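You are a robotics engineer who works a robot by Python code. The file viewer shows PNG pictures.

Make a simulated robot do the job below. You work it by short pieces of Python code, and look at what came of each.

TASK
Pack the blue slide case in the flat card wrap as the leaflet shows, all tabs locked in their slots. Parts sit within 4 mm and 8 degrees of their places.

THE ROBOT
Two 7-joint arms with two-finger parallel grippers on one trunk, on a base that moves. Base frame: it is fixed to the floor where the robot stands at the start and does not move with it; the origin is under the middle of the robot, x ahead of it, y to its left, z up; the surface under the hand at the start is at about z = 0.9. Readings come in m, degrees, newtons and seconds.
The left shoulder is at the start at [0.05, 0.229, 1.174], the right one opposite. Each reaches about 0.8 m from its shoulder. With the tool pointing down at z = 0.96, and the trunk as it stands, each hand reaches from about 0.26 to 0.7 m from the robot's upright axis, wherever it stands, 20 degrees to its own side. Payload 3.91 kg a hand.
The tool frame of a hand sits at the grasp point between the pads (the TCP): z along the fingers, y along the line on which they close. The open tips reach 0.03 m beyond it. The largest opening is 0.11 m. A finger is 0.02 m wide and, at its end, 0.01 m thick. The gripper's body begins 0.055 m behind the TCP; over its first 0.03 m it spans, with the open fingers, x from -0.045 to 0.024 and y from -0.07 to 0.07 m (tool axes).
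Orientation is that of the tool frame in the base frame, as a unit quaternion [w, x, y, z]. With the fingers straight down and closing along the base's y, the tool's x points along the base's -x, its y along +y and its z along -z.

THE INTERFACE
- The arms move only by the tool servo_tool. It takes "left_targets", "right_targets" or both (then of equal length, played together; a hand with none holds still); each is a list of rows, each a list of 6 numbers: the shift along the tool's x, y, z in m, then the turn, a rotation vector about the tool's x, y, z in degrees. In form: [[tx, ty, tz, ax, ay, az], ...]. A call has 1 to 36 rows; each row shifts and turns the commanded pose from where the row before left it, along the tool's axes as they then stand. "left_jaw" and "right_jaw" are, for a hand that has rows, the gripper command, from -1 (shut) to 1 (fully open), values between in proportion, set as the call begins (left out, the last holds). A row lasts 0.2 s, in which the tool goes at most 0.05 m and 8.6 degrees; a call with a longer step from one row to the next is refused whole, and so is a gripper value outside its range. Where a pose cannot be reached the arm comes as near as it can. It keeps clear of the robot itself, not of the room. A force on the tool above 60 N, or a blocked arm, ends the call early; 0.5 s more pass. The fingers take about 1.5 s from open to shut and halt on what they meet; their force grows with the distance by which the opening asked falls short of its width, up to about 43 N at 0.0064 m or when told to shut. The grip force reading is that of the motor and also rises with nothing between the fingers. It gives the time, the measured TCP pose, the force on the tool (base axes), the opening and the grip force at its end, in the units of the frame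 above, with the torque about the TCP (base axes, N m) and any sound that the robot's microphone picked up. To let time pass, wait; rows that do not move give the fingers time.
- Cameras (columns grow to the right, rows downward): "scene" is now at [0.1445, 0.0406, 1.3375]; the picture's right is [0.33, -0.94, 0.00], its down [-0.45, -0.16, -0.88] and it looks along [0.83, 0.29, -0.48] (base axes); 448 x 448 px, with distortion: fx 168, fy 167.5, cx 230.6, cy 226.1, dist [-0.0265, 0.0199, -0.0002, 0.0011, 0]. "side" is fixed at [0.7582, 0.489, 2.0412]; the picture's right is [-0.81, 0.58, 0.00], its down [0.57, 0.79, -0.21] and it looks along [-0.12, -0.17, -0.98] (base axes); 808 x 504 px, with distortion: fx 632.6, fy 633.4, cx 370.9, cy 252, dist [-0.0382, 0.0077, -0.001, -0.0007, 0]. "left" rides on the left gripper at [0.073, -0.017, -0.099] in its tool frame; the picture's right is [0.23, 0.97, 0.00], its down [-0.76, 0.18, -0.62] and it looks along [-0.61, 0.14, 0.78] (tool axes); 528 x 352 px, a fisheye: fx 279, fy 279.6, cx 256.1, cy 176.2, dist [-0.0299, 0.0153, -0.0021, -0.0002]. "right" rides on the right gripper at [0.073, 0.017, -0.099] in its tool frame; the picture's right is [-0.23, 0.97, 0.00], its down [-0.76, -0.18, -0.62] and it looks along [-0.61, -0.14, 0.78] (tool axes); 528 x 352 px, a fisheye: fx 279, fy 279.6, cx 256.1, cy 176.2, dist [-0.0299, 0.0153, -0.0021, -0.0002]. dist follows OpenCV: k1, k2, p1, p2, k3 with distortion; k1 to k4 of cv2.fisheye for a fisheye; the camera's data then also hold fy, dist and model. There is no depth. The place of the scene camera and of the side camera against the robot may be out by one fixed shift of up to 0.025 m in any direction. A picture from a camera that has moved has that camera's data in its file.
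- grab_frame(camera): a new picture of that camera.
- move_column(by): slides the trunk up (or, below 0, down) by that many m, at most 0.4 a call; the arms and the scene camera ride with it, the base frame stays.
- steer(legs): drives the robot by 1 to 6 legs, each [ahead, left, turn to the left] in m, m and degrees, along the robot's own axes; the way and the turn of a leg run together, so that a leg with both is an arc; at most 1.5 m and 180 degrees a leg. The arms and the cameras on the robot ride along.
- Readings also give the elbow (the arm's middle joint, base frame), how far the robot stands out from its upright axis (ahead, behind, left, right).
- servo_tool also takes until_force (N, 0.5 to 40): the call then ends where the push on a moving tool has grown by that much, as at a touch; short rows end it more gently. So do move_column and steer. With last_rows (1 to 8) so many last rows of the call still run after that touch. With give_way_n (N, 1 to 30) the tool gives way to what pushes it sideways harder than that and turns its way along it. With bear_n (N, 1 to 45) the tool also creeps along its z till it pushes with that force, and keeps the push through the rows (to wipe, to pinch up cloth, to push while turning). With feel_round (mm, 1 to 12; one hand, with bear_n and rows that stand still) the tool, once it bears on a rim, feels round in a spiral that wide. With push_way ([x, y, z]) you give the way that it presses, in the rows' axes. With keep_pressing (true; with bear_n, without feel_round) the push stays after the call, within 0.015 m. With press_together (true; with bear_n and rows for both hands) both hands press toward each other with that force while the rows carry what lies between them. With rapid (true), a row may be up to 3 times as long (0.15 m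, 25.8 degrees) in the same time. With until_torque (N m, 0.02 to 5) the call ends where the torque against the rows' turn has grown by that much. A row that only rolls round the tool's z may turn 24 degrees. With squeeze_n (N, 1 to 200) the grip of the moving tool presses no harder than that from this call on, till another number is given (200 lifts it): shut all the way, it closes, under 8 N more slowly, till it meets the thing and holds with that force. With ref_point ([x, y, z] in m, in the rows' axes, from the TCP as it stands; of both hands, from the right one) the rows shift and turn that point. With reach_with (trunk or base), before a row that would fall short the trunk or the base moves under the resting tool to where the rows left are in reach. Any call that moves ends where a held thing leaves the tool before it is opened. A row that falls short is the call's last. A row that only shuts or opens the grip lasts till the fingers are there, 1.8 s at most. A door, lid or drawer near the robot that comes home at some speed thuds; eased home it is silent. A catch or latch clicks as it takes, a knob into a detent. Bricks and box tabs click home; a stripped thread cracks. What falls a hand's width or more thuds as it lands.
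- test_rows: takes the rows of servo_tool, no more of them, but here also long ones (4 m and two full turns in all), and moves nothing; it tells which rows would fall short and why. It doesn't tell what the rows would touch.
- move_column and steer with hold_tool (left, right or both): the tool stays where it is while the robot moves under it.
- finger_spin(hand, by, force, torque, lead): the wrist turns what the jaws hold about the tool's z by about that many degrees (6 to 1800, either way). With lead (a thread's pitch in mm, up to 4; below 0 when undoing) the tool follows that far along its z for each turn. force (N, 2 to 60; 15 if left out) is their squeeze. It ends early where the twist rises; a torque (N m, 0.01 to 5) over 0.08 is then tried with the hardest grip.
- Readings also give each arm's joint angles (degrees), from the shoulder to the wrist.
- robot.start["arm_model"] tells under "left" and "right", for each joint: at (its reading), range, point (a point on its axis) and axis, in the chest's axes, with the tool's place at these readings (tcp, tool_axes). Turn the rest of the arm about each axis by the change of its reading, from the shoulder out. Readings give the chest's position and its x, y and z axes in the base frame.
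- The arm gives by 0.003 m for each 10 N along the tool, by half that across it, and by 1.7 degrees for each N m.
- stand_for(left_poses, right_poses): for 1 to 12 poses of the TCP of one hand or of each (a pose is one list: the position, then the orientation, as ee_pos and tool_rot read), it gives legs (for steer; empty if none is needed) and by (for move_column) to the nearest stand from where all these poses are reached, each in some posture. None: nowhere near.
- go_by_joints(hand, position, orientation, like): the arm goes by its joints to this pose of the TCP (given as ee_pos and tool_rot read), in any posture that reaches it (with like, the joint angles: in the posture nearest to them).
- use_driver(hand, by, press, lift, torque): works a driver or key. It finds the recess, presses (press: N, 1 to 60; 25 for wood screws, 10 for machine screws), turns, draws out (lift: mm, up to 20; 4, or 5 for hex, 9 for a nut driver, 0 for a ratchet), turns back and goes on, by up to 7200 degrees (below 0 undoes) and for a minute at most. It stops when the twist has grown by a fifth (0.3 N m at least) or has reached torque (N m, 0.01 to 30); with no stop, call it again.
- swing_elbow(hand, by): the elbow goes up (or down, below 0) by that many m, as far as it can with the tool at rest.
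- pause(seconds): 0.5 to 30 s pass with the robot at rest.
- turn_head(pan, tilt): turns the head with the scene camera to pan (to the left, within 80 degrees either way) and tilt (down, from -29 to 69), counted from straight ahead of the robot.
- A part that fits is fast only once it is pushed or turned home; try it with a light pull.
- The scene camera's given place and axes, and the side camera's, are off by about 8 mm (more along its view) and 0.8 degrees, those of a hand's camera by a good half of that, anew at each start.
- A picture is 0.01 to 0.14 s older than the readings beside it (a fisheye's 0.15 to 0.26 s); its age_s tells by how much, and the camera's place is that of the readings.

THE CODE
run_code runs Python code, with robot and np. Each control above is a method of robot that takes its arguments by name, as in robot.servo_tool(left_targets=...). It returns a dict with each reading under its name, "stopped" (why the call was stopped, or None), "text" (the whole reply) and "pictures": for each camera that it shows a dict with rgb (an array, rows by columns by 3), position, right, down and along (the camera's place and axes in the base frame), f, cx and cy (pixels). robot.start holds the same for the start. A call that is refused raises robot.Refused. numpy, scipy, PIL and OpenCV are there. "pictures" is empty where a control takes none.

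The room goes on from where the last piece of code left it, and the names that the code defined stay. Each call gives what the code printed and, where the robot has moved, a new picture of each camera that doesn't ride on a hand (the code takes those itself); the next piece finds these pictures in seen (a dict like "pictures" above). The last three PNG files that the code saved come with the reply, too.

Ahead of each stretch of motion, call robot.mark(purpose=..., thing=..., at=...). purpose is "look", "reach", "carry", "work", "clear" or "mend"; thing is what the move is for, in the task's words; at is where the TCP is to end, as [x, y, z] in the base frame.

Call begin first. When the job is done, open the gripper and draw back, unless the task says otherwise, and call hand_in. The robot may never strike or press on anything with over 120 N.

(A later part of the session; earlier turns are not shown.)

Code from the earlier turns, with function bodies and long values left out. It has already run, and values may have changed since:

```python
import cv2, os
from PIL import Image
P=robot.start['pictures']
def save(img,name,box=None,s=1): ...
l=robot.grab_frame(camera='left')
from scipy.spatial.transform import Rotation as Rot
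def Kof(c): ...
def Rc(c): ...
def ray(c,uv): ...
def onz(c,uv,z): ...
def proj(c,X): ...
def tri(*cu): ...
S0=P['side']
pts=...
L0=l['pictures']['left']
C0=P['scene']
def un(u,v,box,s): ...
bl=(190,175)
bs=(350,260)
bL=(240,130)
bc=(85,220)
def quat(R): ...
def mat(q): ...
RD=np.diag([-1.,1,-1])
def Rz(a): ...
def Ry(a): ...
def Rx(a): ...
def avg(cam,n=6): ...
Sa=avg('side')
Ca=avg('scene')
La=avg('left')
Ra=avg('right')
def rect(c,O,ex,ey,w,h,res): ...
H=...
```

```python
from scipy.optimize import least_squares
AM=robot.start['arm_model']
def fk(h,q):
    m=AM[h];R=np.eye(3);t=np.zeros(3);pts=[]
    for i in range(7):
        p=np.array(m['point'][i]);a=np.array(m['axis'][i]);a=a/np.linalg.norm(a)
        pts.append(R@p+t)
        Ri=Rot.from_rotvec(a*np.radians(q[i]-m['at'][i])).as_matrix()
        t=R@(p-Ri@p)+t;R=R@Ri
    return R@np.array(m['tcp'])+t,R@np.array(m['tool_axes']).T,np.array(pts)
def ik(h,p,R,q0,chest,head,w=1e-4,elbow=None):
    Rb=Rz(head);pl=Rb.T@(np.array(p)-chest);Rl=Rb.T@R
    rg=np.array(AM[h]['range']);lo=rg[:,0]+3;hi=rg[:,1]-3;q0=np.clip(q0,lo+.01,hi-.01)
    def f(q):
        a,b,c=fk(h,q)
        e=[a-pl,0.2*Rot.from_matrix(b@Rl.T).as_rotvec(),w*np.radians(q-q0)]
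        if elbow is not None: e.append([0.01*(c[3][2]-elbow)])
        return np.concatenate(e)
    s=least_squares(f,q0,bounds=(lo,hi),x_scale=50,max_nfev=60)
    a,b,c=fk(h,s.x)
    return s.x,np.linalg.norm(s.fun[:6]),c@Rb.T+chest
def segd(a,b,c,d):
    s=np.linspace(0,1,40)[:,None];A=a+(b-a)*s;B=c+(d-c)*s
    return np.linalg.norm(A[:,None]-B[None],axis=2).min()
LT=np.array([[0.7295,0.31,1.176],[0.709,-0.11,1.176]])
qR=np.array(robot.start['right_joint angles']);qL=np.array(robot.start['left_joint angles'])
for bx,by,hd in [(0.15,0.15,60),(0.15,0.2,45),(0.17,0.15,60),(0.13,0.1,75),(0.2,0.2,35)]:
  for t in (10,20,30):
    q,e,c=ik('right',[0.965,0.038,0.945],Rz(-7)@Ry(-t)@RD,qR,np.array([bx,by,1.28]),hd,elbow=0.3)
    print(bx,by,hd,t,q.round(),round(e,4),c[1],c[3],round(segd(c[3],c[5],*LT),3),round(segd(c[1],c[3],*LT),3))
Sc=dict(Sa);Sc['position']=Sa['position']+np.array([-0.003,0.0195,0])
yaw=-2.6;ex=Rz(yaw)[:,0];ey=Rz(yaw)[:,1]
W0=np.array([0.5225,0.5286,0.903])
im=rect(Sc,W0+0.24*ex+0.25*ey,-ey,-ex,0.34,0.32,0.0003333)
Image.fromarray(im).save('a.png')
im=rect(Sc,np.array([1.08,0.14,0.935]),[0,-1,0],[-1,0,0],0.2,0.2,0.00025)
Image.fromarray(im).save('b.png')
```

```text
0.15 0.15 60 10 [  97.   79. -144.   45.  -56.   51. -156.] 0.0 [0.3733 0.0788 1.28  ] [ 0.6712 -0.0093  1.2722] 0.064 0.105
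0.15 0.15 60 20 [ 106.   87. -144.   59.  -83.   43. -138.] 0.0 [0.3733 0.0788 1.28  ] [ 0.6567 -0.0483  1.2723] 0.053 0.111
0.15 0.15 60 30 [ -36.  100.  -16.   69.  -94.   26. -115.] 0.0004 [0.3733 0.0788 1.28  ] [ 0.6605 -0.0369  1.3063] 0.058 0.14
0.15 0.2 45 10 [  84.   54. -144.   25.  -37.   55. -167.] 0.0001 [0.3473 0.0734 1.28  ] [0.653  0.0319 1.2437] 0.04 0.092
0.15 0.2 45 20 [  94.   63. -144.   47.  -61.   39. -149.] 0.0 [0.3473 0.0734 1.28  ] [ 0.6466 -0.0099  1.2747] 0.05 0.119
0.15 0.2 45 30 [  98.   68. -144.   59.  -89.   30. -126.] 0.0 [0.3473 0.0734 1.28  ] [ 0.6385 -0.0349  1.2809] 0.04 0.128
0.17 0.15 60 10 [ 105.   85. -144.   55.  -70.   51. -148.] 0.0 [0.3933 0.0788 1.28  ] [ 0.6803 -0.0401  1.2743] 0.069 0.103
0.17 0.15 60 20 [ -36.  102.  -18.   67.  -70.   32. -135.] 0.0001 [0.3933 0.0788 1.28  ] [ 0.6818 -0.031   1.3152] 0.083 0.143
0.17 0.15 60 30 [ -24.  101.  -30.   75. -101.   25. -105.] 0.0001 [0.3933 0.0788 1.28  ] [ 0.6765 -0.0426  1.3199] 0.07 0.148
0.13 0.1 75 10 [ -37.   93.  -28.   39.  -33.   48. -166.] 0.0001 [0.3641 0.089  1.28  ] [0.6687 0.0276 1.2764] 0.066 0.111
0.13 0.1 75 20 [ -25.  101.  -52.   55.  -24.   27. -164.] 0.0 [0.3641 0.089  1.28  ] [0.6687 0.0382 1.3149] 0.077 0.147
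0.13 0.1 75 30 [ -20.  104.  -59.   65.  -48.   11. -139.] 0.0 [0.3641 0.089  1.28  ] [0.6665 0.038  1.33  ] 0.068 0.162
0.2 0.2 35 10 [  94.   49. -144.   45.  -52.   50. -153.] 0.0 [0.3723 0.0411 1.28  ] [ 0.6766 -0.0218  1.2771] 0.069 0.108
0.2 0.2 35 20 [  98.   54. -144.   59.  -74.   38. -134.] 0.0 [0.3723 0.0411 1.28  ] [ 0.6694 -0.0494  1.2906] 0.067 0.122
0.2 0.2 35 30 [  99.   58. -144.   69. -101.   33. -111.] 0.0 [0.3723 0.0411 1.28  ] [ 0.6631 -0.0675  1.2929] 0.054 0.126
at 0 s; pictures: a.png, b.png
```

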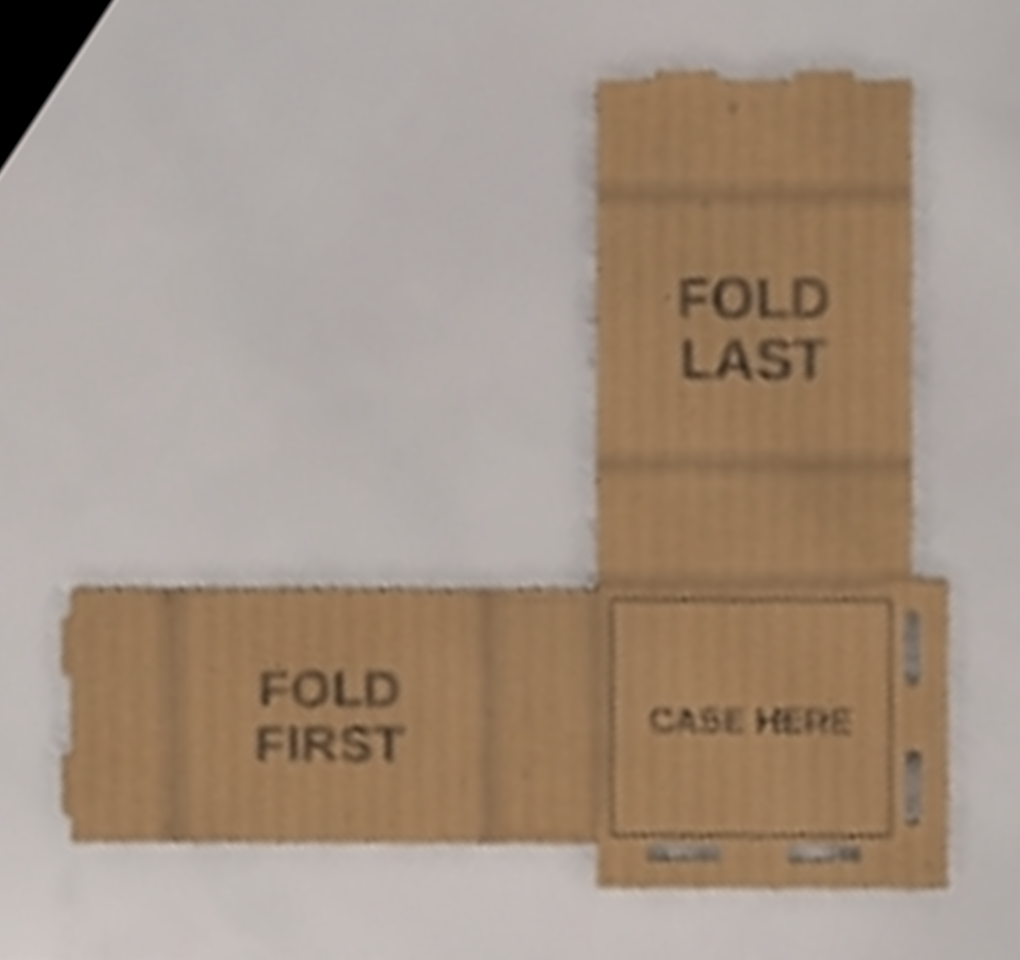

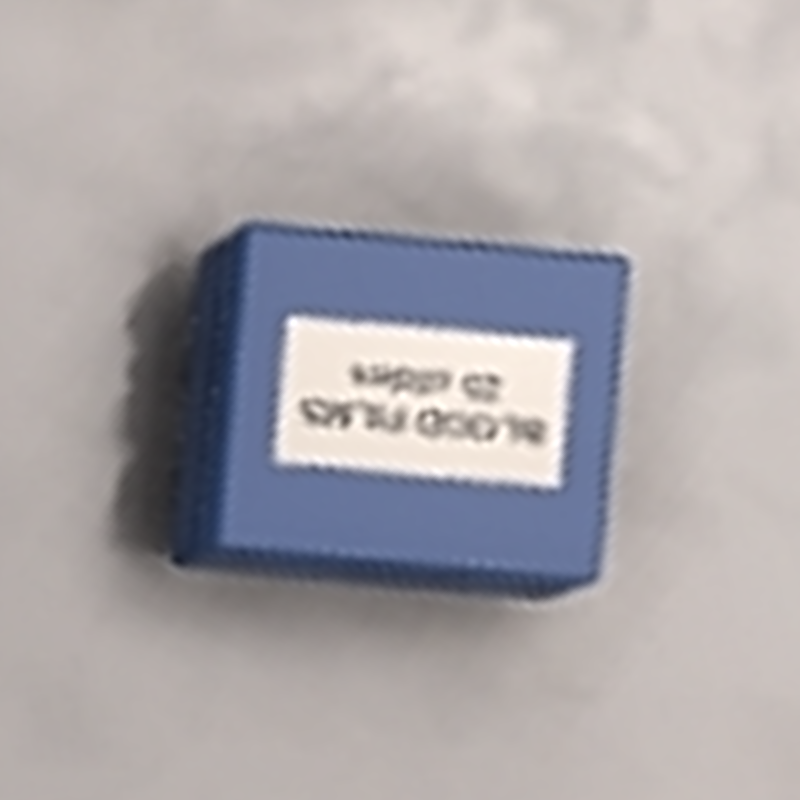

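```python
Cc=dict(Ca);Cc['position']=Ca['position']+np.array([0.002,-0.006,-0.003])
for n,a,b in [('TL',(146,60),(300.5,261.5)),('TR',(902,138),(160.5,31.5)),('BL',(62,528),(385,246)),('BR',(785,722),(272,66))]:
    print(n,tri((Cc,un(*a,bl,6)),(Sc,b)))
g=np.linspace(0,1,25);U,V=np.meshgrid(g,g)
BL,BR,TL,TR=map(np.array,([0.58,0.312,0.9],[0.556,-0.108,0.9],[0.73,0.306,1.178],[0.709,-0.114,1.178]))
LEAF=((BL*(1-U[...,None])+BR*U[...,None])*(1-V[...,None])+(TL*(1-U[...,None])+TR*U[...,None])*V[...,None]).reshape(-1,3)
def dleaf(a,b):
    A=a+(b-a)*np.linspace(0,1,30)[:,None]; return np.linalg.norm(A[:,None]-LEAF[None],axis=2).min()
res=[]
for hd,bx in [(30,.17),(45,.15),(60,.14),(75,.145),(90,.16)]:
  for by in (-0.1,-0.05,0,0.05,0.1):
    for t in (10,20,30):
      for q0 in ([110,75,-130,60,-70,50,-140],[-30,100,-30,60,-50,40,-150]):
        R=Rz(-5)@Ry(-t)@RD
        q,e,c=ik('right',np.array([0.965,0.035,0.915])-0.03*R[:,2],R,np.array(q0,float),np.array([bx,by,1.275]),hd,elbow=0.3)
        if e<0.002: res.append((round(min(dleaf(c[3],c[5]),dleaf(c[1],c[3])),3),hd,bx,by,t,q.round(),c[3]))
res.sort(key=lambda a:-a[0])
for r_ in res[:12]: print(r_)
print()
for r_ in [r for r in res if r[5][0]>50][:14]: print(r_)
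```

```text
TL (array([0.7318, 0.3076, 1.1665]), [np.float64(0.0014488800912471865), np.float64(0.001448880091247158)])
TR (array([ 0.7052, -0.1143,  1.1714]), [np.float64(0.0008469040892882818), np.float64(0.0008469040892879711)])
BL (array([0.5811, 0.3126, 0.8992]), [np.float64(0.0013310087478622815), np.float64(0.0013310087478621258)])
BR (array([ 0.5526, -0.1047,  0.9174]), [np.float64(7.731354627628997e-05), np.float64(7.731354627629058e-05)])
(np.float64(0.099), 90, 0.16, -0.05, 10, array([ -15.,  103.,  -73.,   56.,   -5.,   37., -168.]), array([0.6955, 0.0188, 1.3227]))
(np.float64(0.099), 90, 0.16, -0.05, 10, array([ -18.,  103.,  -72.,   56.,   -3.,   37., -169.]), array([0.6953, 0.0217, 1.3227]))
(np.float64(0.099), 90, 0.16, 0, 10, array([  22.,  103., -104.,   56.,  -13.,   37., -169.]), array([0.695 , 0.0256, 1.3227]))
(np.float64(0.099), 90, 0.16, 0, 10, array([  22.,  103., -104.,   56.,  -13.,   37., -169.]), array([0.695 , 0.0256, 1.3227]))
(np.float64(0.095), 90, 0.16, -0.1, 10, array([ -39.,  105.,  -50.,   53.,   -4.,   39., -163.]), array([ 0.6929, -0.0007,  1.3165]))
(np.float64(0.094), 90, 0.16, -0.1, 10, array([  -6.,  100.,  -65.,   53.,  -30.,   41., -150.]), array([ 0.6974, -0.0378,  1.3105]))
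(np.float64(0.093), 90, 0.16, -0.05, 20, array([  -5.,  107.,  -79.,   69.,  -23.,   19., -152.]), array([0.6914, 0.0106, 1.3454]))
(np.float64(0.093), 90, 0.16, -0.05, 20, array([ -15.,  108.,  -74.,   69.,  -11.,   19., -161.]), array([0.6905, 0.0245, 1.3461]))
(np.float64(0.093), 90, 0.16, 0, 20, array([   6.,  107.,  -95.,   70.,   -9.,   18., -169.]), array([0.691 , 0.0406, 1.3472]))
(np.float64(0.093), 90, 0.16, 0, 20, array([   6.,  107.,  -95.,   70.,   -9.,   18., -169.]), array([0.691 , 0.0407, 1.3472]))
(np.float64(0.092), 90, 0.16, 0.05, 10, array([  52.,  108., -127.,   55.,  -25.,   39., -169.]), array([0.6887, 0.0286, 1.315 ]))
(np.float64(0.092), 90, 0.16, 0.05, 10, array([  52.,  108., -127.,   55.,  -25.,   39., -169.]), array([0.6887, 0.0286, 1.315 ]))

(np.float64(0.092), 90, 0.16, 0.05, 10, array([  52.,  108., -127.,   55.,  -25.,   39., -169.]), array([0.6887, 0.0286, 1.315 ]))
(np.float64(0.092), 90, 0.16, 0.05, 10, array([  52.,  108., -127.,   55.,  -25.,   39., -169.]), array([0.6887, 0.0286, 1.315 ]))
(np.float64(0.081), 90, 0.16, 0.1, 20, array([  55.,  115., -131.,   65.,  -29.,   22., -169.]), array([0.6758, 0.0452, 1.3327]))
(np.float64(0.081), 90, 0.16, 0.1, 20, array([  55.,  115., -131.,   65.,  -29.,   22., -169.]), array([0.6758, 0.0452, 1.3327]))
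(np.float64(0.077), 90, 0.16, 0.1, 10, array([  73.,  115., -135.,   51.,  -40.,   44., -169.]), array([0.6753, 0.0311, 1.2962]))
(np.float64(0.077), 90, 0.16, 0.1, 10, array([  73.,  115., -135.,   51.,  -40.,   44., -169.]), array([0.6753, 0.0311, 1.2962]))
(np.float64(0.068), 75, 0.145, -0.05, 10, array([ 100.,   82., -144.,   47.,  -63.,   53., -140.]), array([ 0.689 , -0.0837,  1.2692]))
(np.float64(0.066), 75, 0.145, -0.1, 10, array([  94.,   73., -144.,   41.,  -55.,   53., -140.]), array([ 0.6888, -0.0868,  1.266 ]))
(np.float64(0.064), 75, 0.145, -0.1, 20, array([ 103.,   80., -144.,   57.,  -83.,   46., -119.]), array([ 0.6896, -0.1229,  1.274 ]))
(np.float64(0.06), 60, 0.14, 0.05, 10, array([  94.,   67., -144.,   42.,  -53.,   52., -150.]), array([ 0.6728, -0.0476,  1.2676]))
(np.float64(0.059), 60, 0.14, 0, 20, array([  99.,   67., -144.,   55.,  -76.,   43., -126.]), array([ 0.6731, -0.0952,  1.2788]))
(np.float64(0.059), 60, 0.14, 0.1, 10, array([  96.,   73., -144.,   43.,  -55.,   51., -154.]), array([ 0.6683, -0.0304,  1.2688]))
(np.float64(0.057), 60, 0.14, -0.05, 20, array([  95.,   59., -144.,   49.,  -70.,   44., -126.]), array([ 0.6734, -0.101 ,  1.2739]))
(np.float64(0.056), 60, 0.14, 0, 10, array([  91.,   60., -144.,   37.,  -49.,   53., -148.]), array([ 0.6735, -0.0592,  1.2609]))
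at 0 s; pictures: none, as the robot has not moved
```

```python
print(onz(Sc,[(210,149),(228,147),(277,259),(297,259),(186,116),(299,299)],0.903))
save(Sa['rgb'],'a.png',(150,20,400,310),3.5)
post=np.array([[x,y,z] for x in (0.68,0.70,0.72) for y in(-0.05,0.24) for z in np.linspace(.9,1.15,14)])
LEAF=np.vstack([LEAF,post])
res=[]
for hd,bx in [(60,.11),(90,.15)]:
 for cz in (1.174,1.275):
  for by in (-0.35,-0.3,-0.25,-0.2,-0.15,-0.1):
    for t in (20,30,40):
        q0=[90,60,-100,60,-70,50,-100]
        R=Rz(-5)@Ry(-t)@RD
        for el in (-0.2,0,0.1):
          q,e,c=ik('right',np.array([0.965,0.035,0.915])-0.03*R[:,2],R,np.array(q0,float),np.array([bx,by,cz]),hd,elbow=el)
          if e<0.002: res.append((round(min(dleaf(c[3],c[5]),dleaf(c[1],c[3])),3),hd,bx,by,cz,t,q.round(),c[3]))
res.sort(key=lambda a:-a[0])
for r_ in res[:12]: print(r_)
print(robot.test_rows(right_targets=[[-0.1,0,0,0,0,0],[-0.3,0,0,0,0,0]]))
```

```text
[[ 0.743  -0.0371  0.903 ]
 [ 0.7127 -0.0203  0.903 ]
 [ 0.7581  0.2163  0.903 ]
 [ 0.7282  0.2378  0.903 ]
 [ 0.7445 -0.122   0.903 ]
 [ 0.7669  0.3011  0.903 ]]
(np.float64(0.085), 90, 0.15, -0.1, 1.275, 20, array([  -3.,  103.,  -69.,   63.,  -47.,   28., -134.]), array([ 0.6853, -0.0405,  1.3261]))
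(np.float64(0.078), 90, 0.15, -0.15, 1.275, 20, array([  -5.,   99.,  -54.,   58.,  -63.,   36., -123.]), array([ 0.688 , -0.0858,  1.3044]))
(np.float64(0.07), 90, 0.15, -0.1, 1.275, 30, array([ -3., 105., -70.,  73., -86.,  19., -94.]), array([ 0.6833, -0.0404,  1.337 ]))
(np.float64(0.066), 90, 0.15, -0.15, 1.275, 30, array([ -2., 101., -59.,  69., -92.,  30., -94.]), array([ 0.6867, -0.0882,  1.3161]))
(np.float64(0.064), 90, 0.15, -0.15, 1.275, 20, array([  71.,   97., -112.,   58.,  -84.,   46., -119.]), array([ 0.689 , -0.1216,  1.2746]))
(np.float64(0.061), 90, 0.15, -0.1, 1.275, 20, array([  81.,  105., -119.,   63.,  -88.,   45., -121.]), array([ 0.6832, -0.1134,  1.2754]))
(np.float64(0.057), 90, 0.15, -0.2, 1.275, 20, array([  81.,   90., -120.,   52.,  -83.,   49., -118.]), array([ 0.6889, -0.1325,  1.2621]))
(np.float64(0.057), 90, 0.15, -0.2, 1.275, 20, array([ 104.,   89., -144.,   52.,  -83.,   49., -118.]), array([ 0.6889, -0.1317,  1.263 ]))
(np.float64(0.055), 90, 0.15, -0.2, 1.275, 30, array([ -8.,  94., -39.,  63., -99.,  41., -97.]), array([ 0.6892, -0.1332,  1.2821]))
(np.float64(0.054), 90, 0.15, -0.1, 1.174, 20, array([  28.,  114.,  -79.,   70.,  -66.,   44., -127.]), array([ 0.67  , -0.0979,  1.2719]))
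(np.float64(0.053), 90, 0.15, -0.25, 1.275, 20, array([  92.,   77., -144.,   41.,  -65.,   47., -123.]), array([ 0.6791, -0.1204,  1.262 ]))
(np.float64(0.053), 90, 0.15, -0.25, 1.275, 20, array([  92.,   77., -144.,   41.,  -65.,   47., -123.]), array([ 0.6791, -0.1205,  1.262 ]))
{'stopped': None, 'text': 'right hand would fall short: row 2 (row 2: joint 7 at its end (1 is at the shoulder); short by 0.2 m and 0.0 degrees; no clear posture reaches the last pose from here; it does with the base 0.3 m ahead and 0.0 to the left; with reach_with the robot looks for a place from which the rows are in reach)', 'right hand would fall short': 'row 2 (row 2: joint 7 at its end (1 is at the shoulder); short by 0.2 m and 0.0 degrees; no clear posture reaches the last pose from here; it does with the base 0.3 m ahead and 0.0 to the left; with reach_with the robot looks for a place from which the rows are in reach)', 'pictures': {}}
at 0 s; pictures: scene, side, a.png
```

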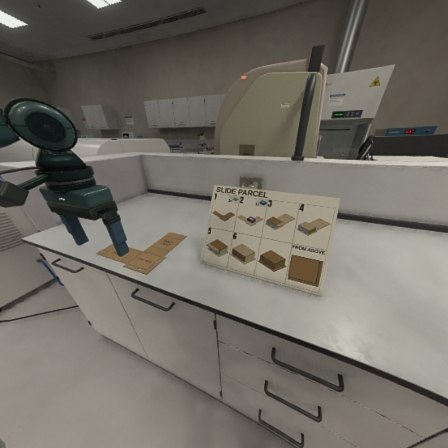

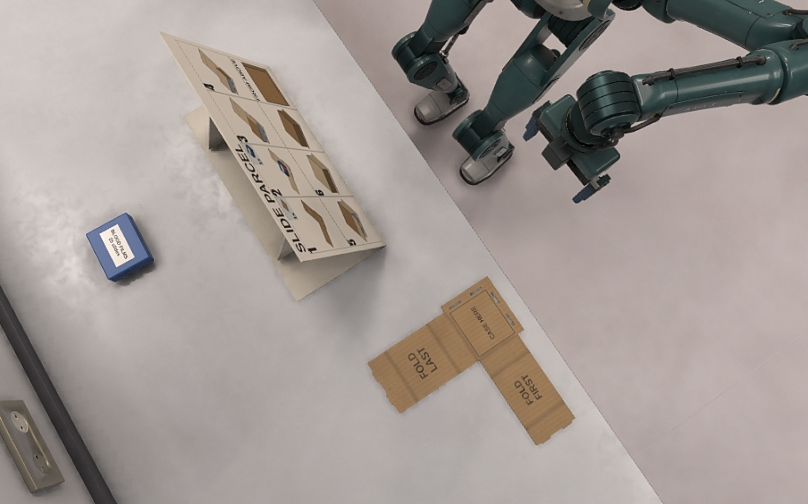

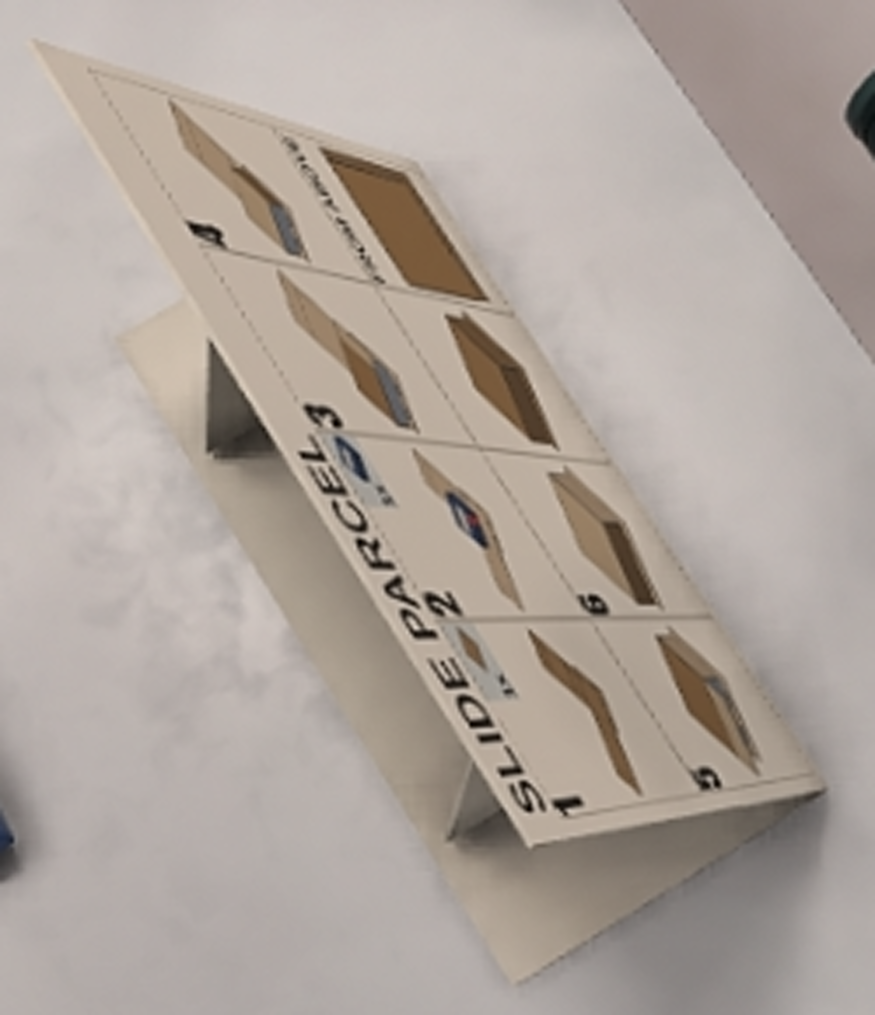

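```python
ST=dict(robot.start)
def show(r,keys=None):
    global ST
    ST.update({k:v for k,v in r.items() if k!='pictures'})
    print(r['text'])
robot.mark(purpose='reach',thing='blue slide case',at=[0.96,0.035,0.945])
r=robot.move_column(by=0.105);show(r)
s=robot.grab_frame(camera='side')['pictures']['side']
save(s['rgb'],'a.png',(300,0,700,230),2.6)
print(onz(Sc,[(808,0),(650,20),(808,200)],0))
```

```text
clock: 1.9
left_ee_pos: [0.3354, 0.3949, 1.2565]
left_tool_rot: [0.0, -0.001, 1.0, -0.001]
left_ft_force: [-0.4, 0.1, 0.0]
left_torque: [-0.03, -0.01, 0.01]
left_finger_gap: 0.1099
left_grasp_force: 0.0
left_joint angles: [5.5, 118.4, 8.1, 113.0, 121.5, -90.9, 24.0]
left_elbow: [0.0542, 0.5014, 1.4326]
right_ee_pos: [0.3995, -0.3215, 1.3054]
right_tool_rot: [-0.001, -0.001, 1.0, 0.0]
right_ft_force: [0.3, -0.6, 0.0]
right_torque: [0.02, -0.05, 0.0]
right_finger_gap: 0.1099
right_grasp_force: 0.0
right_joint angles: [120.1, 61.9, -87.9, 100.6, -69.3, 115.0, -136.4]
right_elbow: [0.1914, -0.4931, 1.3668]
trunk travel left (down, up): [-0.499, 0.004]
robot x, y, heading: [0.0013, -0.0022, 0.3]
stands out: [0.447, 0.295, 0.572, 0.556]
chest position: [0.0, -0.0005, 1.2797]
chest axes: [[1.0, 0.0, -0.0002], [0.0, 1.0, 0.0], [0.0002, 0.0, 1.0]]
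head pan, tilt: [19.4, 28.6]
[[-1.3783  0.3159  0.    ]
 [-0.8326  0.0373  0.    ]
 [-0.8279  0.8719  0.    ]]
at 2 s; pictures: scene, side, a.png
```

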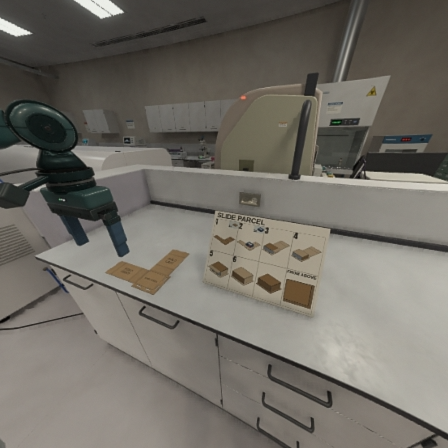

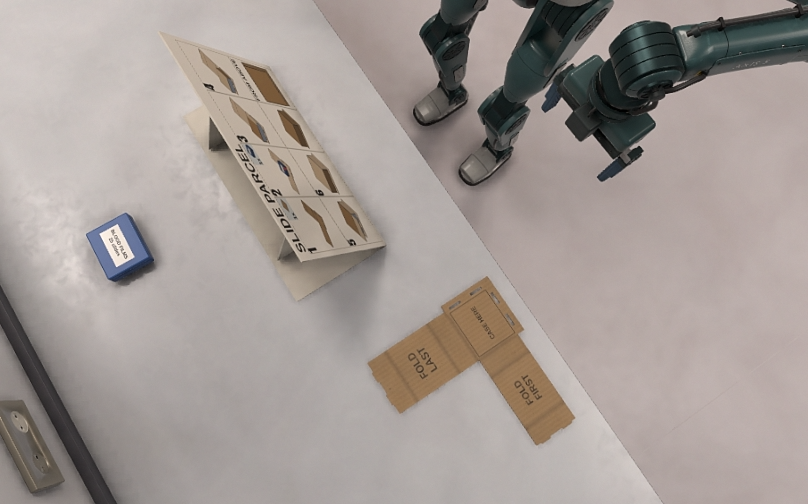

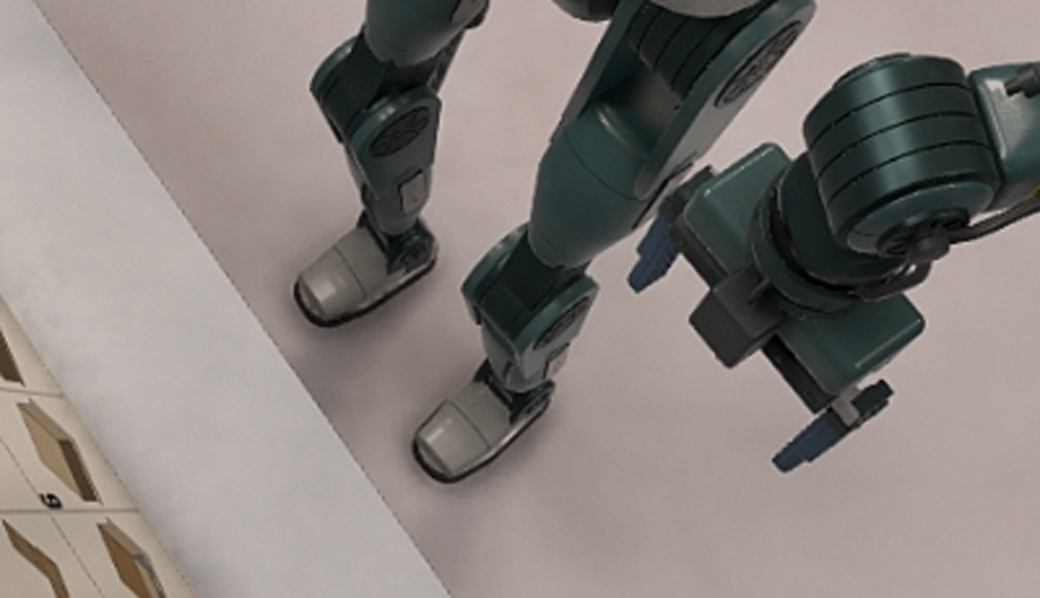

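```python
for z in (0.7,0.8,0.9): print(z,onz(Sc,[un(757,62,(300,0),2.6),un(810,25,(300,0),2.6),un(655,195,(300,0),2.6)],z))
print('foot',onz(Sc,[un(450,483,(300,0),2.6),un(500,455,(300,0),2.6),un(412,440,(300,0),2.6)],0.0))
print('knee',onz(Sc,[un(562,320,(300,0),2.6),un(463,290,(300,0),2.6)],0.42))
print('handle',tri((Cc,(292/2.2,652/2.2)),(La,(340/1.5,123/1.5))),tri((Cc,(368/2.2,683/2.2)),(La,(480/1.5,160/1.5))))
print('edge',onz(La,[(100,79),(300,124)],0.9),onz(Ra,[(300/1.5,(603-528)/1.5),(600/1.5,(568-528)/1.5)],0.9))
for hd,bx,by in [(85,.15,-0.05),(85,.16,-0.05),(80,.16,-0.05),(85,.16,-0.08)]:
  for t in (12,18):
    R=Rz(-5)@Ry(-t)@RD
    q,e,c=ik('right',np.array([0.97,0.035,0.912])-0.03*R[:,2],R,np.array([0,100,-70,60,-30,40,-150.]),np.array([bx,by,1.278]),hd,elbow=0.3)
    print(hd,bx,by,t,q.round(),round(e,4),c[3],dleaf(c[3],c[5]))
```

```text
0.7 [[-0.1648  0.124   0.7   ]
 [-0.2301  0.1232  0.7   ]
 [-0.0031  0.1728  0.7   ]]
0.8 [[-0.0963  0.1527  0.8   ]
 [-0.1566  0.1519  0.8   ]
 [ 0.0535  0.1978  0.8   ]]
0.9 [[-0.0277  0.1814  0.9   ]
 [-0.0832  0.1807  0.9   ]
 [ 0.11    0.2229  0.9   ]]
foot [[0.0806 0.1597 0.    ]
 [0.0038 0.1675 0.    ]
 [0.0851 0.084  0.    ]]
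knee [[0.0118 0.1575 0.42  ]
 [0.0765 0.0694 0.42  ]]
handle (array([0.3498, 0.3712, 0.9695]), [np.float64(0.013032234017776636), np.float64(0.013032234017776612)]) (array([0.6674, 0.7125, 0.2519]), [np.float64(0.032176389566159994), np.float64(0.032176389566160084)])
edge [[0.4114 0.1819 0.9   ]
 [0.4267 0.4798 0.9   ]] [[ 0.3898 -0.403   0.9   ]
 [ 0.4045 -0.101   0.9   ]]
85 0.15 -0.05 12 [ -47.  105.  -42.   52.   -4.   36. -166.] 0.0 [0.6895 0.0126 1.3131] 0.08956974143193389
85 0.15 -0.05 18 [ -40.  107.  -48.   61.   -9.   25. -161.] 0.0 [0.6869 0.0148 1.3295] 0.0887024972915336
85 0.16 -0.05 12 [ -42.  106.  -46.   57.   -5.   34. -165.] 0.0 [0.698  0.013  1.3235] 0.09831504267579592
85 0.16 -0.05 18 [ -37.  109.  -51.   65.  -10.   23. -160.] 0.0 [0.6953 0.0153 1.3379] 0.09558109976528413
80 0.16 -0.05 12 [ -56.  112.  -32.   56.   -5.   34. -162.] 0.0 [0.6984 0.0045 1.3225] 0.09834946798993341
80 0.16 -0.05 18 [ -51.  114.  -36.   64.  -12.   23. -156.] 0.0 [0.6955 0.0071 1.337 ] 0.0954123295244659
85 0.16 -0.08 12 [ -51.  108.  -37.   55.   -6.   35. -161.] 0.0 [0.6963 0.0001 1.3193] 0.09610958171824502
85 0.16 -0.08 18 [ -46.  110.  -42.   63.  -12.   24. -155.] 0.0 [0.6934 0.0029 1.3342] 0.09363539616829193
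at 2 s; pictures: none, as the robot has not moved
```

```python
def leg_to(x,y,h):
    x0,y0,h0=ST['robot x, y, heading'];th=np.radians(h-h0)
    d=Rz(-h0-np.degrees(th)/2)@np.array([x-x0,y-y0,0])
    k=1 if abs(th)<1e-3 else (th/2)/np.sin(th/2)
    return [float(d[0]*k),float(d[1]*k),float(h-h0)]
lg=leg_to(0.158,-0.04,85);print(lg)
r=robot.steer(legs=[lg]);show(r)
def cam(n): return robot.grab_frame(camera=n)['pictures'][n]
R1=cam('right');save(R1['rgb'],'a.png',None,2)
```

```text
[0.09835827733490966, -0.14699295121063216, 84.7]
clock: 9.2
left_ee_pos: [-0.0661, 0.439, 1.2571]
left_tool_rot: [0.0, -0.495, 0.869, 0.0]
left_ft_force: [0.4, -0.1, -0.6]
left_torque: [-0.04, 0.01, -0.01]
left_finger_gap: 0.1099
left_grasp_force: 0.1
left_joint angles: [5.5, 118.5, 8.2, 113.0, 121.6, -91.0, 24.0]
left_elbow: [-0.3015, 0.2516, 1.4316]
right_ee_pos: [0.5814, 0.1293, 1.3072]
right_tool_rot: [0.001, -0.496, 0.868, 0.0]
right_ft_force: [0.2, 0.5, 0.6]
right_torque: [0.02, 0.0, 0.01]
right_finger_gap: 0.1099
right_grasp_force: 0.0
right_joint angles: [120.2, 61.9, -87.9, 100.6, -69.2, 115.1, -136.3]
right_elbow: [0.6221, -0.1368, 1.3639]
trunk travel left (down, up): [-0.5, 0.003]
robot x, y, heading: [0.0997, -0.0508, 59.2]
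stands out: [0.447, 0.295, 0.572, 0.556]
chest position: [0.1019, -0.0496, 1.2802]
chest axes: [[0.5095, 0.8605, 0.0], [-0.8605, 0.5095, 0.0], [0.0, 0.0, 1.0]]
head pan, tilt: [19.4, 28.6]
stops so far: 1
stopped in leg 1: the robot was blocked (the scanner: something stands in the base's way); the commanded pose is now the measured one
at 9 s; pictures: scene, side, a.png
```

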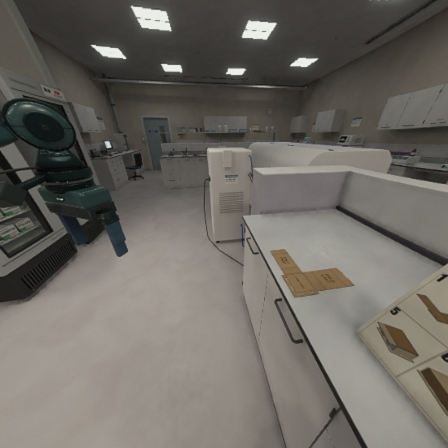

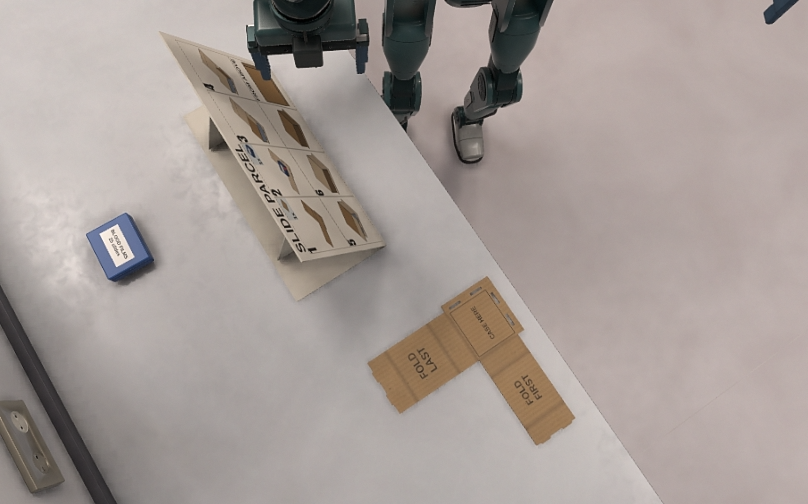

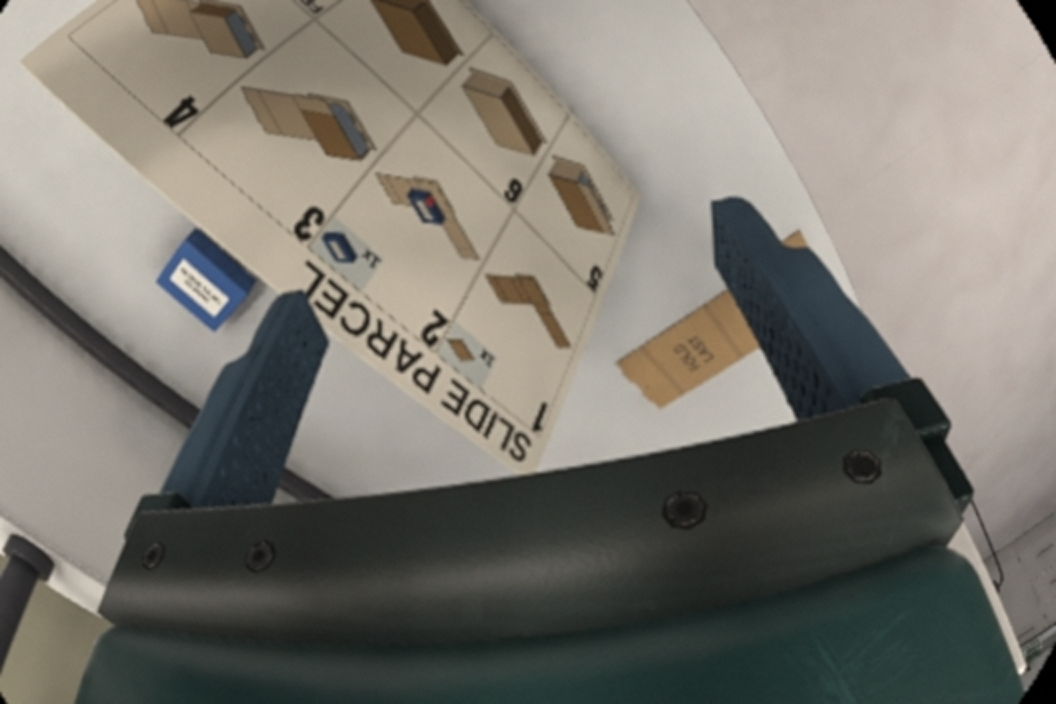

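```python
import time
def endof(legs):
    x,y,h=ST['robot x, y, heading']
    for a,l_,t in legs:
        th=np.radians(t);k=1 if abs(th)<1e-3 else np.sin(th/2)/(th/2)
        d=Rz(h+t/2)@np.array([a,l_,0])*k;x+=d[0];y+=d[1];h+=t
    return np.array([x,y,h])
t0=time.time()
for h in ('right','left'):
  for y in (0.035,0.5):
    for x in (0.86,0.89,0.91,0.93,0.95):
      o=robot.stand_for(**{h+'_poses':[[x,y,0.945]+quat(Rz(-5)@RD)]})
      e=None if o['legs'] is None else endof(o['legs'])
      print(h,x,y,o['legs'],o['by'],e,None if e is None else round(0.408+0.05*e[1]-e[0],3))
print(time.time()-t0)
save(R1['rgb'][::-1,::-1],'a.png',(270,200,390,280),8)
```

```text
right 0.86 0.035 [] -0.1 [ 0.0997 -0.0508 59.2   ] 0.306
right 0.89 0.035 [[0.3, 0.15, 0.0]] -0.1 [ 0.1245  0.2837 59.2   ] 0.298
right 0.91 0.035 None None None None
right 0.93 0.035 None None None None
right 0.95 0.035 None None None None
right 0.86 0.5 [[0.45, 0.225, 0.0], [0.0, 0.0, 15.0]] -0.1 [ 0.1369  0.4509 74.2   ] 0.294
right 0.89 0.5 [[0.45, 0.225, 0.0], [0.0, 0.0, 15.0]] -0.1 [ 0.1369  0.4509 74.2   ] 0.294
right 0.91 0.5 [[0.45, 0.225, 0.0], [0.0, 0.0, 15.0]] -0.1 [ 0.1369  0.4509 74.2   ] 0.294
right 0.93 0.5 [[0.45, 0.225, 0.0], [0.0, 0.0, 15.0]] -0.1 [ 0.1369  0.4509 74.2   ] 0.294
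right 0.95 0.5 None None None None
left 0.86 0.035 None None None None
left 0.89 0.035 None None None None
left 0.91 0.035 None None None None
left 0.93 0.035 None None None None
left 0.95 0.035 None None None None
left 0.86 0.5 [[0.3, 0.15, 0.0], [0.0, 0.0, -90.0]] -0.1 [  0.1245   0.2837 -30.8   ] 0.298
left 0.89 0.5 None None None None
left 0.91 0.5 None None None None
left 0.93 0.5 None None None None
left 0.95 0.5 None None None None
4.460474252700806
at 9 s; pictures: scene, side, a.png
```

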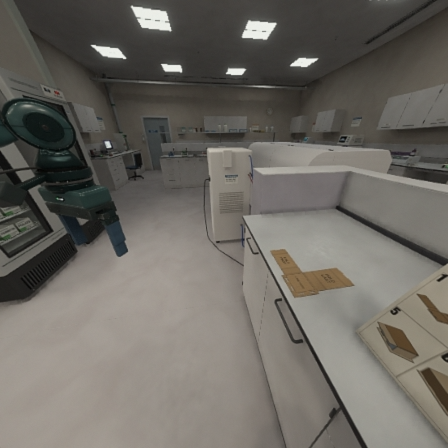

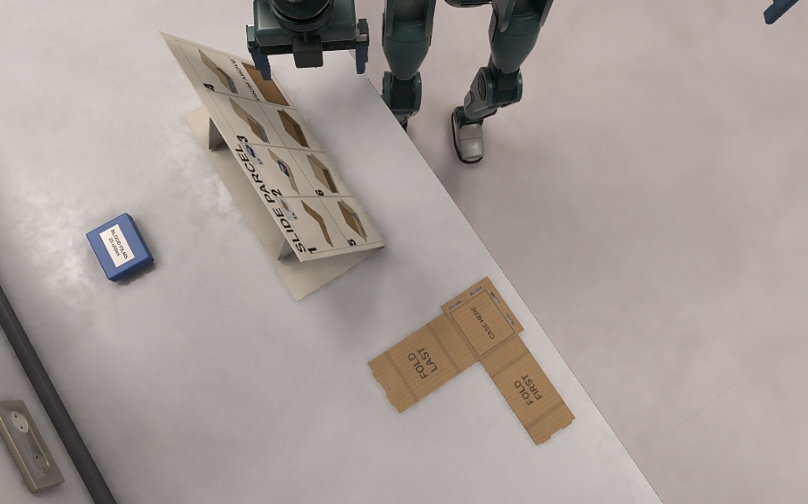

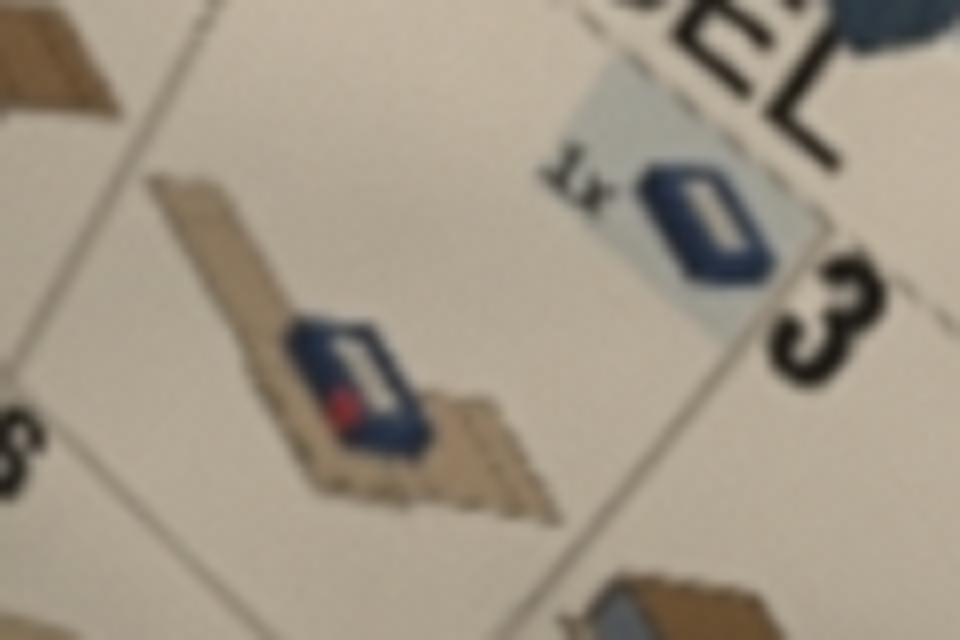

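```python
for y in (-0.4,-0.25,-0.1,0.035,0.2,0.35):
    for dx in (0.49,0.505,0.52,0.54):
      o=robot.stand_for(right_poses=[[0.408+0.05*y+dx,y,0.945]+quat(Rz(-5)@RD)])
      if o['legs'] is None: break
      e=endof(o['legs']);print('r',dx,y,o['by'],e,round(0.408+0.05*e[1]-e[0],3))
for y in (-0.2,0,0.2,0.5):
    for dx in (0.3,0.32,0.34,0.36,0.4):
      o=robot.stand_for(right_poses=[[0.408+0.05*(y-.23)+dx,y-.23,0.945]+quat(Rz(-5)@RD)],left_poses=[[0.408+0.05*(y+.23)+dx,y+.23,0.945]+quat(Rz(-5)@RD)])
      if o['legs'] is None: break
      e=endof(o['legs']);print('both',dx,y,o['by'],e,round(0.408+0.05*e[1]-e[0],3))
cs=[((157,278),(87,233)),((215,331),(109,279))]
for a,b in cs: print(tri((R1,un(*a,(0,0),2)),(Sc,b)))
print(tri((R1,un(22,62,(0,0),2)),(Sc,(160.5,31.5)),(Cc,un(902,138,bl,6))),tri((R1,un(530,480,(0,0),2)),(Sc,(300.5,261.5)),(Cc,un(146,60,bl,6))))
m=AM['right'];print(np.linalg.norm(np.array(m['point'][3])-m['point'][1]),np.linalg.norm(np.array(m['point'][3])-m['point'][5]))
for j4 in (2,10,20,30,40):
    a,b,c=fk('right',[0,90,0,j4,0,0,0]);print(j4,np.linalg.norm(c[5]-c[1]))
```

```text
r 0.49 -0.4 -0.1 [ 0.1009 -0.4881 74.2   ] 0.283
r 0.505 -0.4 -0.1 [ 0.1009 -0.4881 74.2   ] 0.283
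r 0.52 -0.4 -0.1 [ 0.1009 -0.4881 74.2   ] 0.283
r 0.49 -0.25 -0.1 [ 0.0997 -0.0508 59.2   ] 0.306
r 0.49 -0.1 -0.1 [ 0.0997 -0.0508 59.2   ] 0.306
r 0.49 0.035 -0.1 [ 0.1245  0.2837 59.2   ] 0.298
r 0.49 0.2 -0.1 [ 0.1245  0.2837 59.2   ] 0.298
r 0.505 0.2 -0.1 [ 0.1245  0.2837 59.2   ] 0.298
r 0.49 0.35 -0.1 [ 0.1245  0.2837 74.2   ] 0.298
r 0.505 0.35 -0.1 [ 0.1245  0.2837 74.2   ] 0.298
both 0.3 0.2 -0.1 [ 0.1245  0.2837 -0.8   ] 0.298
both 0.32 0.2 -0.1 [ 0.1245  0.2837 -0.8   ] 0.298
both 0.3 0.5 -0.1 [ 0.1369  0.4509 -0.8   ] 0.294
both 0.32 0.5 -0.1 [ 0.1369  0.4509 -0.8   ] 0.294
(array([ 1.0122, -0.0161,  0.9296]), [np.float64(0.002952361844277835), np.float64(0.002952361844277803)])
(array([1.0225, 0.0803, 0.9303]), [np.float64(0.0023437523395000177), np.float64(0.0023437523395000775)])
(array([ 0.7067, -0.1133,  1.1716]), [np.float64(0.002649670734398878), np.float64(0.0021437579596505245), np.float64(0.0012382448585349364)]) (array([0.7317, 0.3063, 1.1644]), [np.float64(0.0028111230346076935), np.float64(0.0008991964697987973), np.float64(0.0031898180726612976)])
0.31070070807772554 0.30071649439297476
2 0.6107137242217456
10 0.6112619940734996
20 0.6077616992786167
30 0.5996372386355322
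40 0.5869504967020279
at 9 s; pictures: scene, side
```

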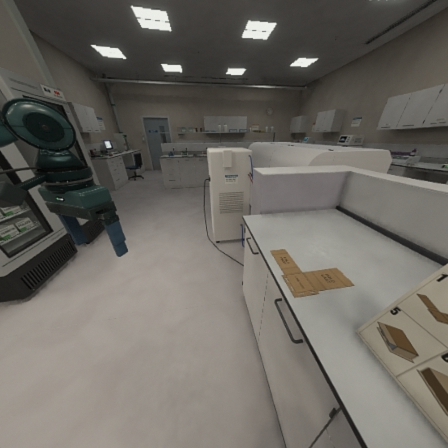

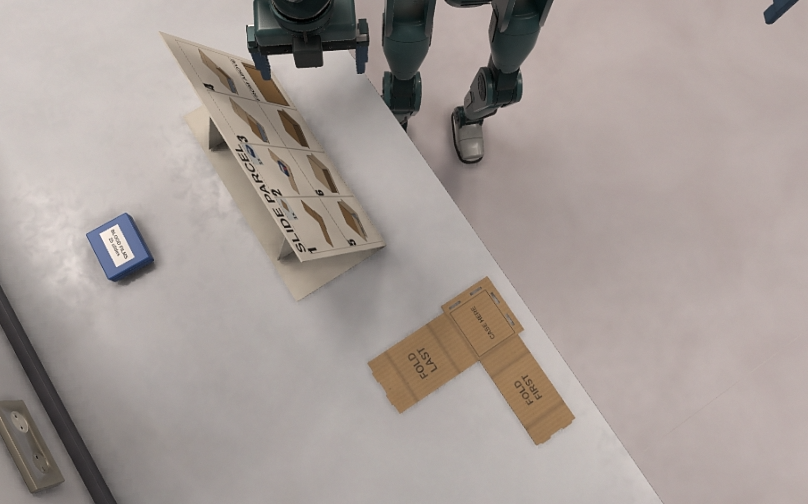

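```python
a,b,c=fk('left',qL);c=c+np.array(robot.start['chest position'])
u=(c[4]-c[5])/np.linalg.norm(c[4]-c[5]);v=np.cross(u,c[5]-Sc['position']);v/=np.linalg.norm(v)
im=rect(Sc,c[5]-0.08*u-0.08*v,u,v,0.44,0.16,0.0004)
for k in range(0,1100,125): cv2.line(im,(k+75,195),(k+75,205),(255,0,0),1)
Image.fromarray(im).save('a.png')
BL,BR,TL,TR=map(np.array,([0.58,0.312,0.9],[0.556,-0.108,0.9],[0.731,0.306,1.169],[0.707,-0.114,1.171]))
g=np.linspace(0,1,60);U,V=np.meshgrid(g,g[::-3])
LEAF=((BL*(1-U[...,None])+BR*U[...,None])*(1-V[...,None])+(TL*(1-U[...,None])+TR*U[...,None])*V[...,None]).reshape(-1,3)
for hd,bx,by in [(88,.10,-0.03),(88,.10,0.0),(85,.102,0.03),(80,.105,0.1),(65,.128,0.26)]:
  for t in (14,20,26):
    R=Rz(-5)@Ry(-t)@RD@Rz(180)
    q,e,c=ik('right',np.array([0.952,0.036,0.918])-0.03*R[:,2],R,np.array([0,100,-90,50,0,30,0.]),np.array([bx,by,1.28]),hd,elbow=0.3)
    print(hd,bx,by,t,q.round(),round(e,4),c[3],dleaf(c[4],c[5]))
```

```text
88 0.1 -0.03 14 [-45.  97. -44.  39.  -4.  42.  10.] 0.0001 [0.6409 0.0269 1.2854] 0.07232498943051323
88 0.1 -0.03 20 [-29. 100. -60.  50.  -6.  29.  13.] 0.0 [0.6395 0.0288 1.3087] 0.07313100483654036
88 0.1 -0.03 26 [-25. 103. -64.  59. -13.  17.  20.] 0.0 [0.6378 0.0308 1.3224] 0.06590523096057166
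88 0.1 0.0 14 [-19.  95. -70.  40.  -2.  41.   6.] 0.0001 [0.6412 0.0405 1.2865] 0.07279556773317425
88 0.1 0.0 20 [-12.  99. -77.  51.  -4.  28.   8.] 0.0 [0.6399 0.042  1.3097] 0.07335202065814855
88 0.1 0.0 26 [-11. 102. -79.  59.  -8.  17.  12.] 0.0 [0.6383 0.0434 1.3233] 0.06619218462735942
85 0.102 0.03 14 [-26.  97. -63.  42.  -2.  40.   4.] 0.0001 [0.6447 0.0485 1.292 ] 0.07636553122108213
85 0.102 0.03 20 [-17. 100. -72.  53.  -3.  27.   5.] 0.0 [0.6432 0.0496 1.3137] 0.07575070437430768
85 0.102 0.03 26 [-15. 103. -75.  61.  -6.  16.   8.] 0.0 [0.6415 0.0505 1.3266] 0.06806025224201284
80 0.105 0.1 14 [-25.  97. -65.  42.   0.  40.  -2.] 0.0001 [0.6472 0.0709 1.2932] 0.07734999194289742
80 0.105 0.1 20 [-15. 100. -74.  53.   1.  27.  -3.] 0.0 [0.6456 0.0709 1.3146] 0.07650619961408667
80 0.105 0.1 26 [-12. 103. -77.  61.   3.  16.  -5.] 0.0 [0.6438 0.0706 1.3273] 0.06869060218435383
65 0.128 0.26 14 [-56.  99. -33.  40.   4.  41. -15.] 0.0001 [0.6531 0.1159 1.2876] 0.07581915546689441
65 0.128 0.26 20 [-37. 102. -52.  51.   8.  29. -19.] 0.0 [0.651  0.1137 1.31  ] 0.07582720928561704
65 0.128 0.26 26 [-29. 103. -60.  59.  18.  18. -29.] 0.0 [0.6486 0.1113 1.3231] 0.06824688200396521
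at 9 s; pictures: a.png
```

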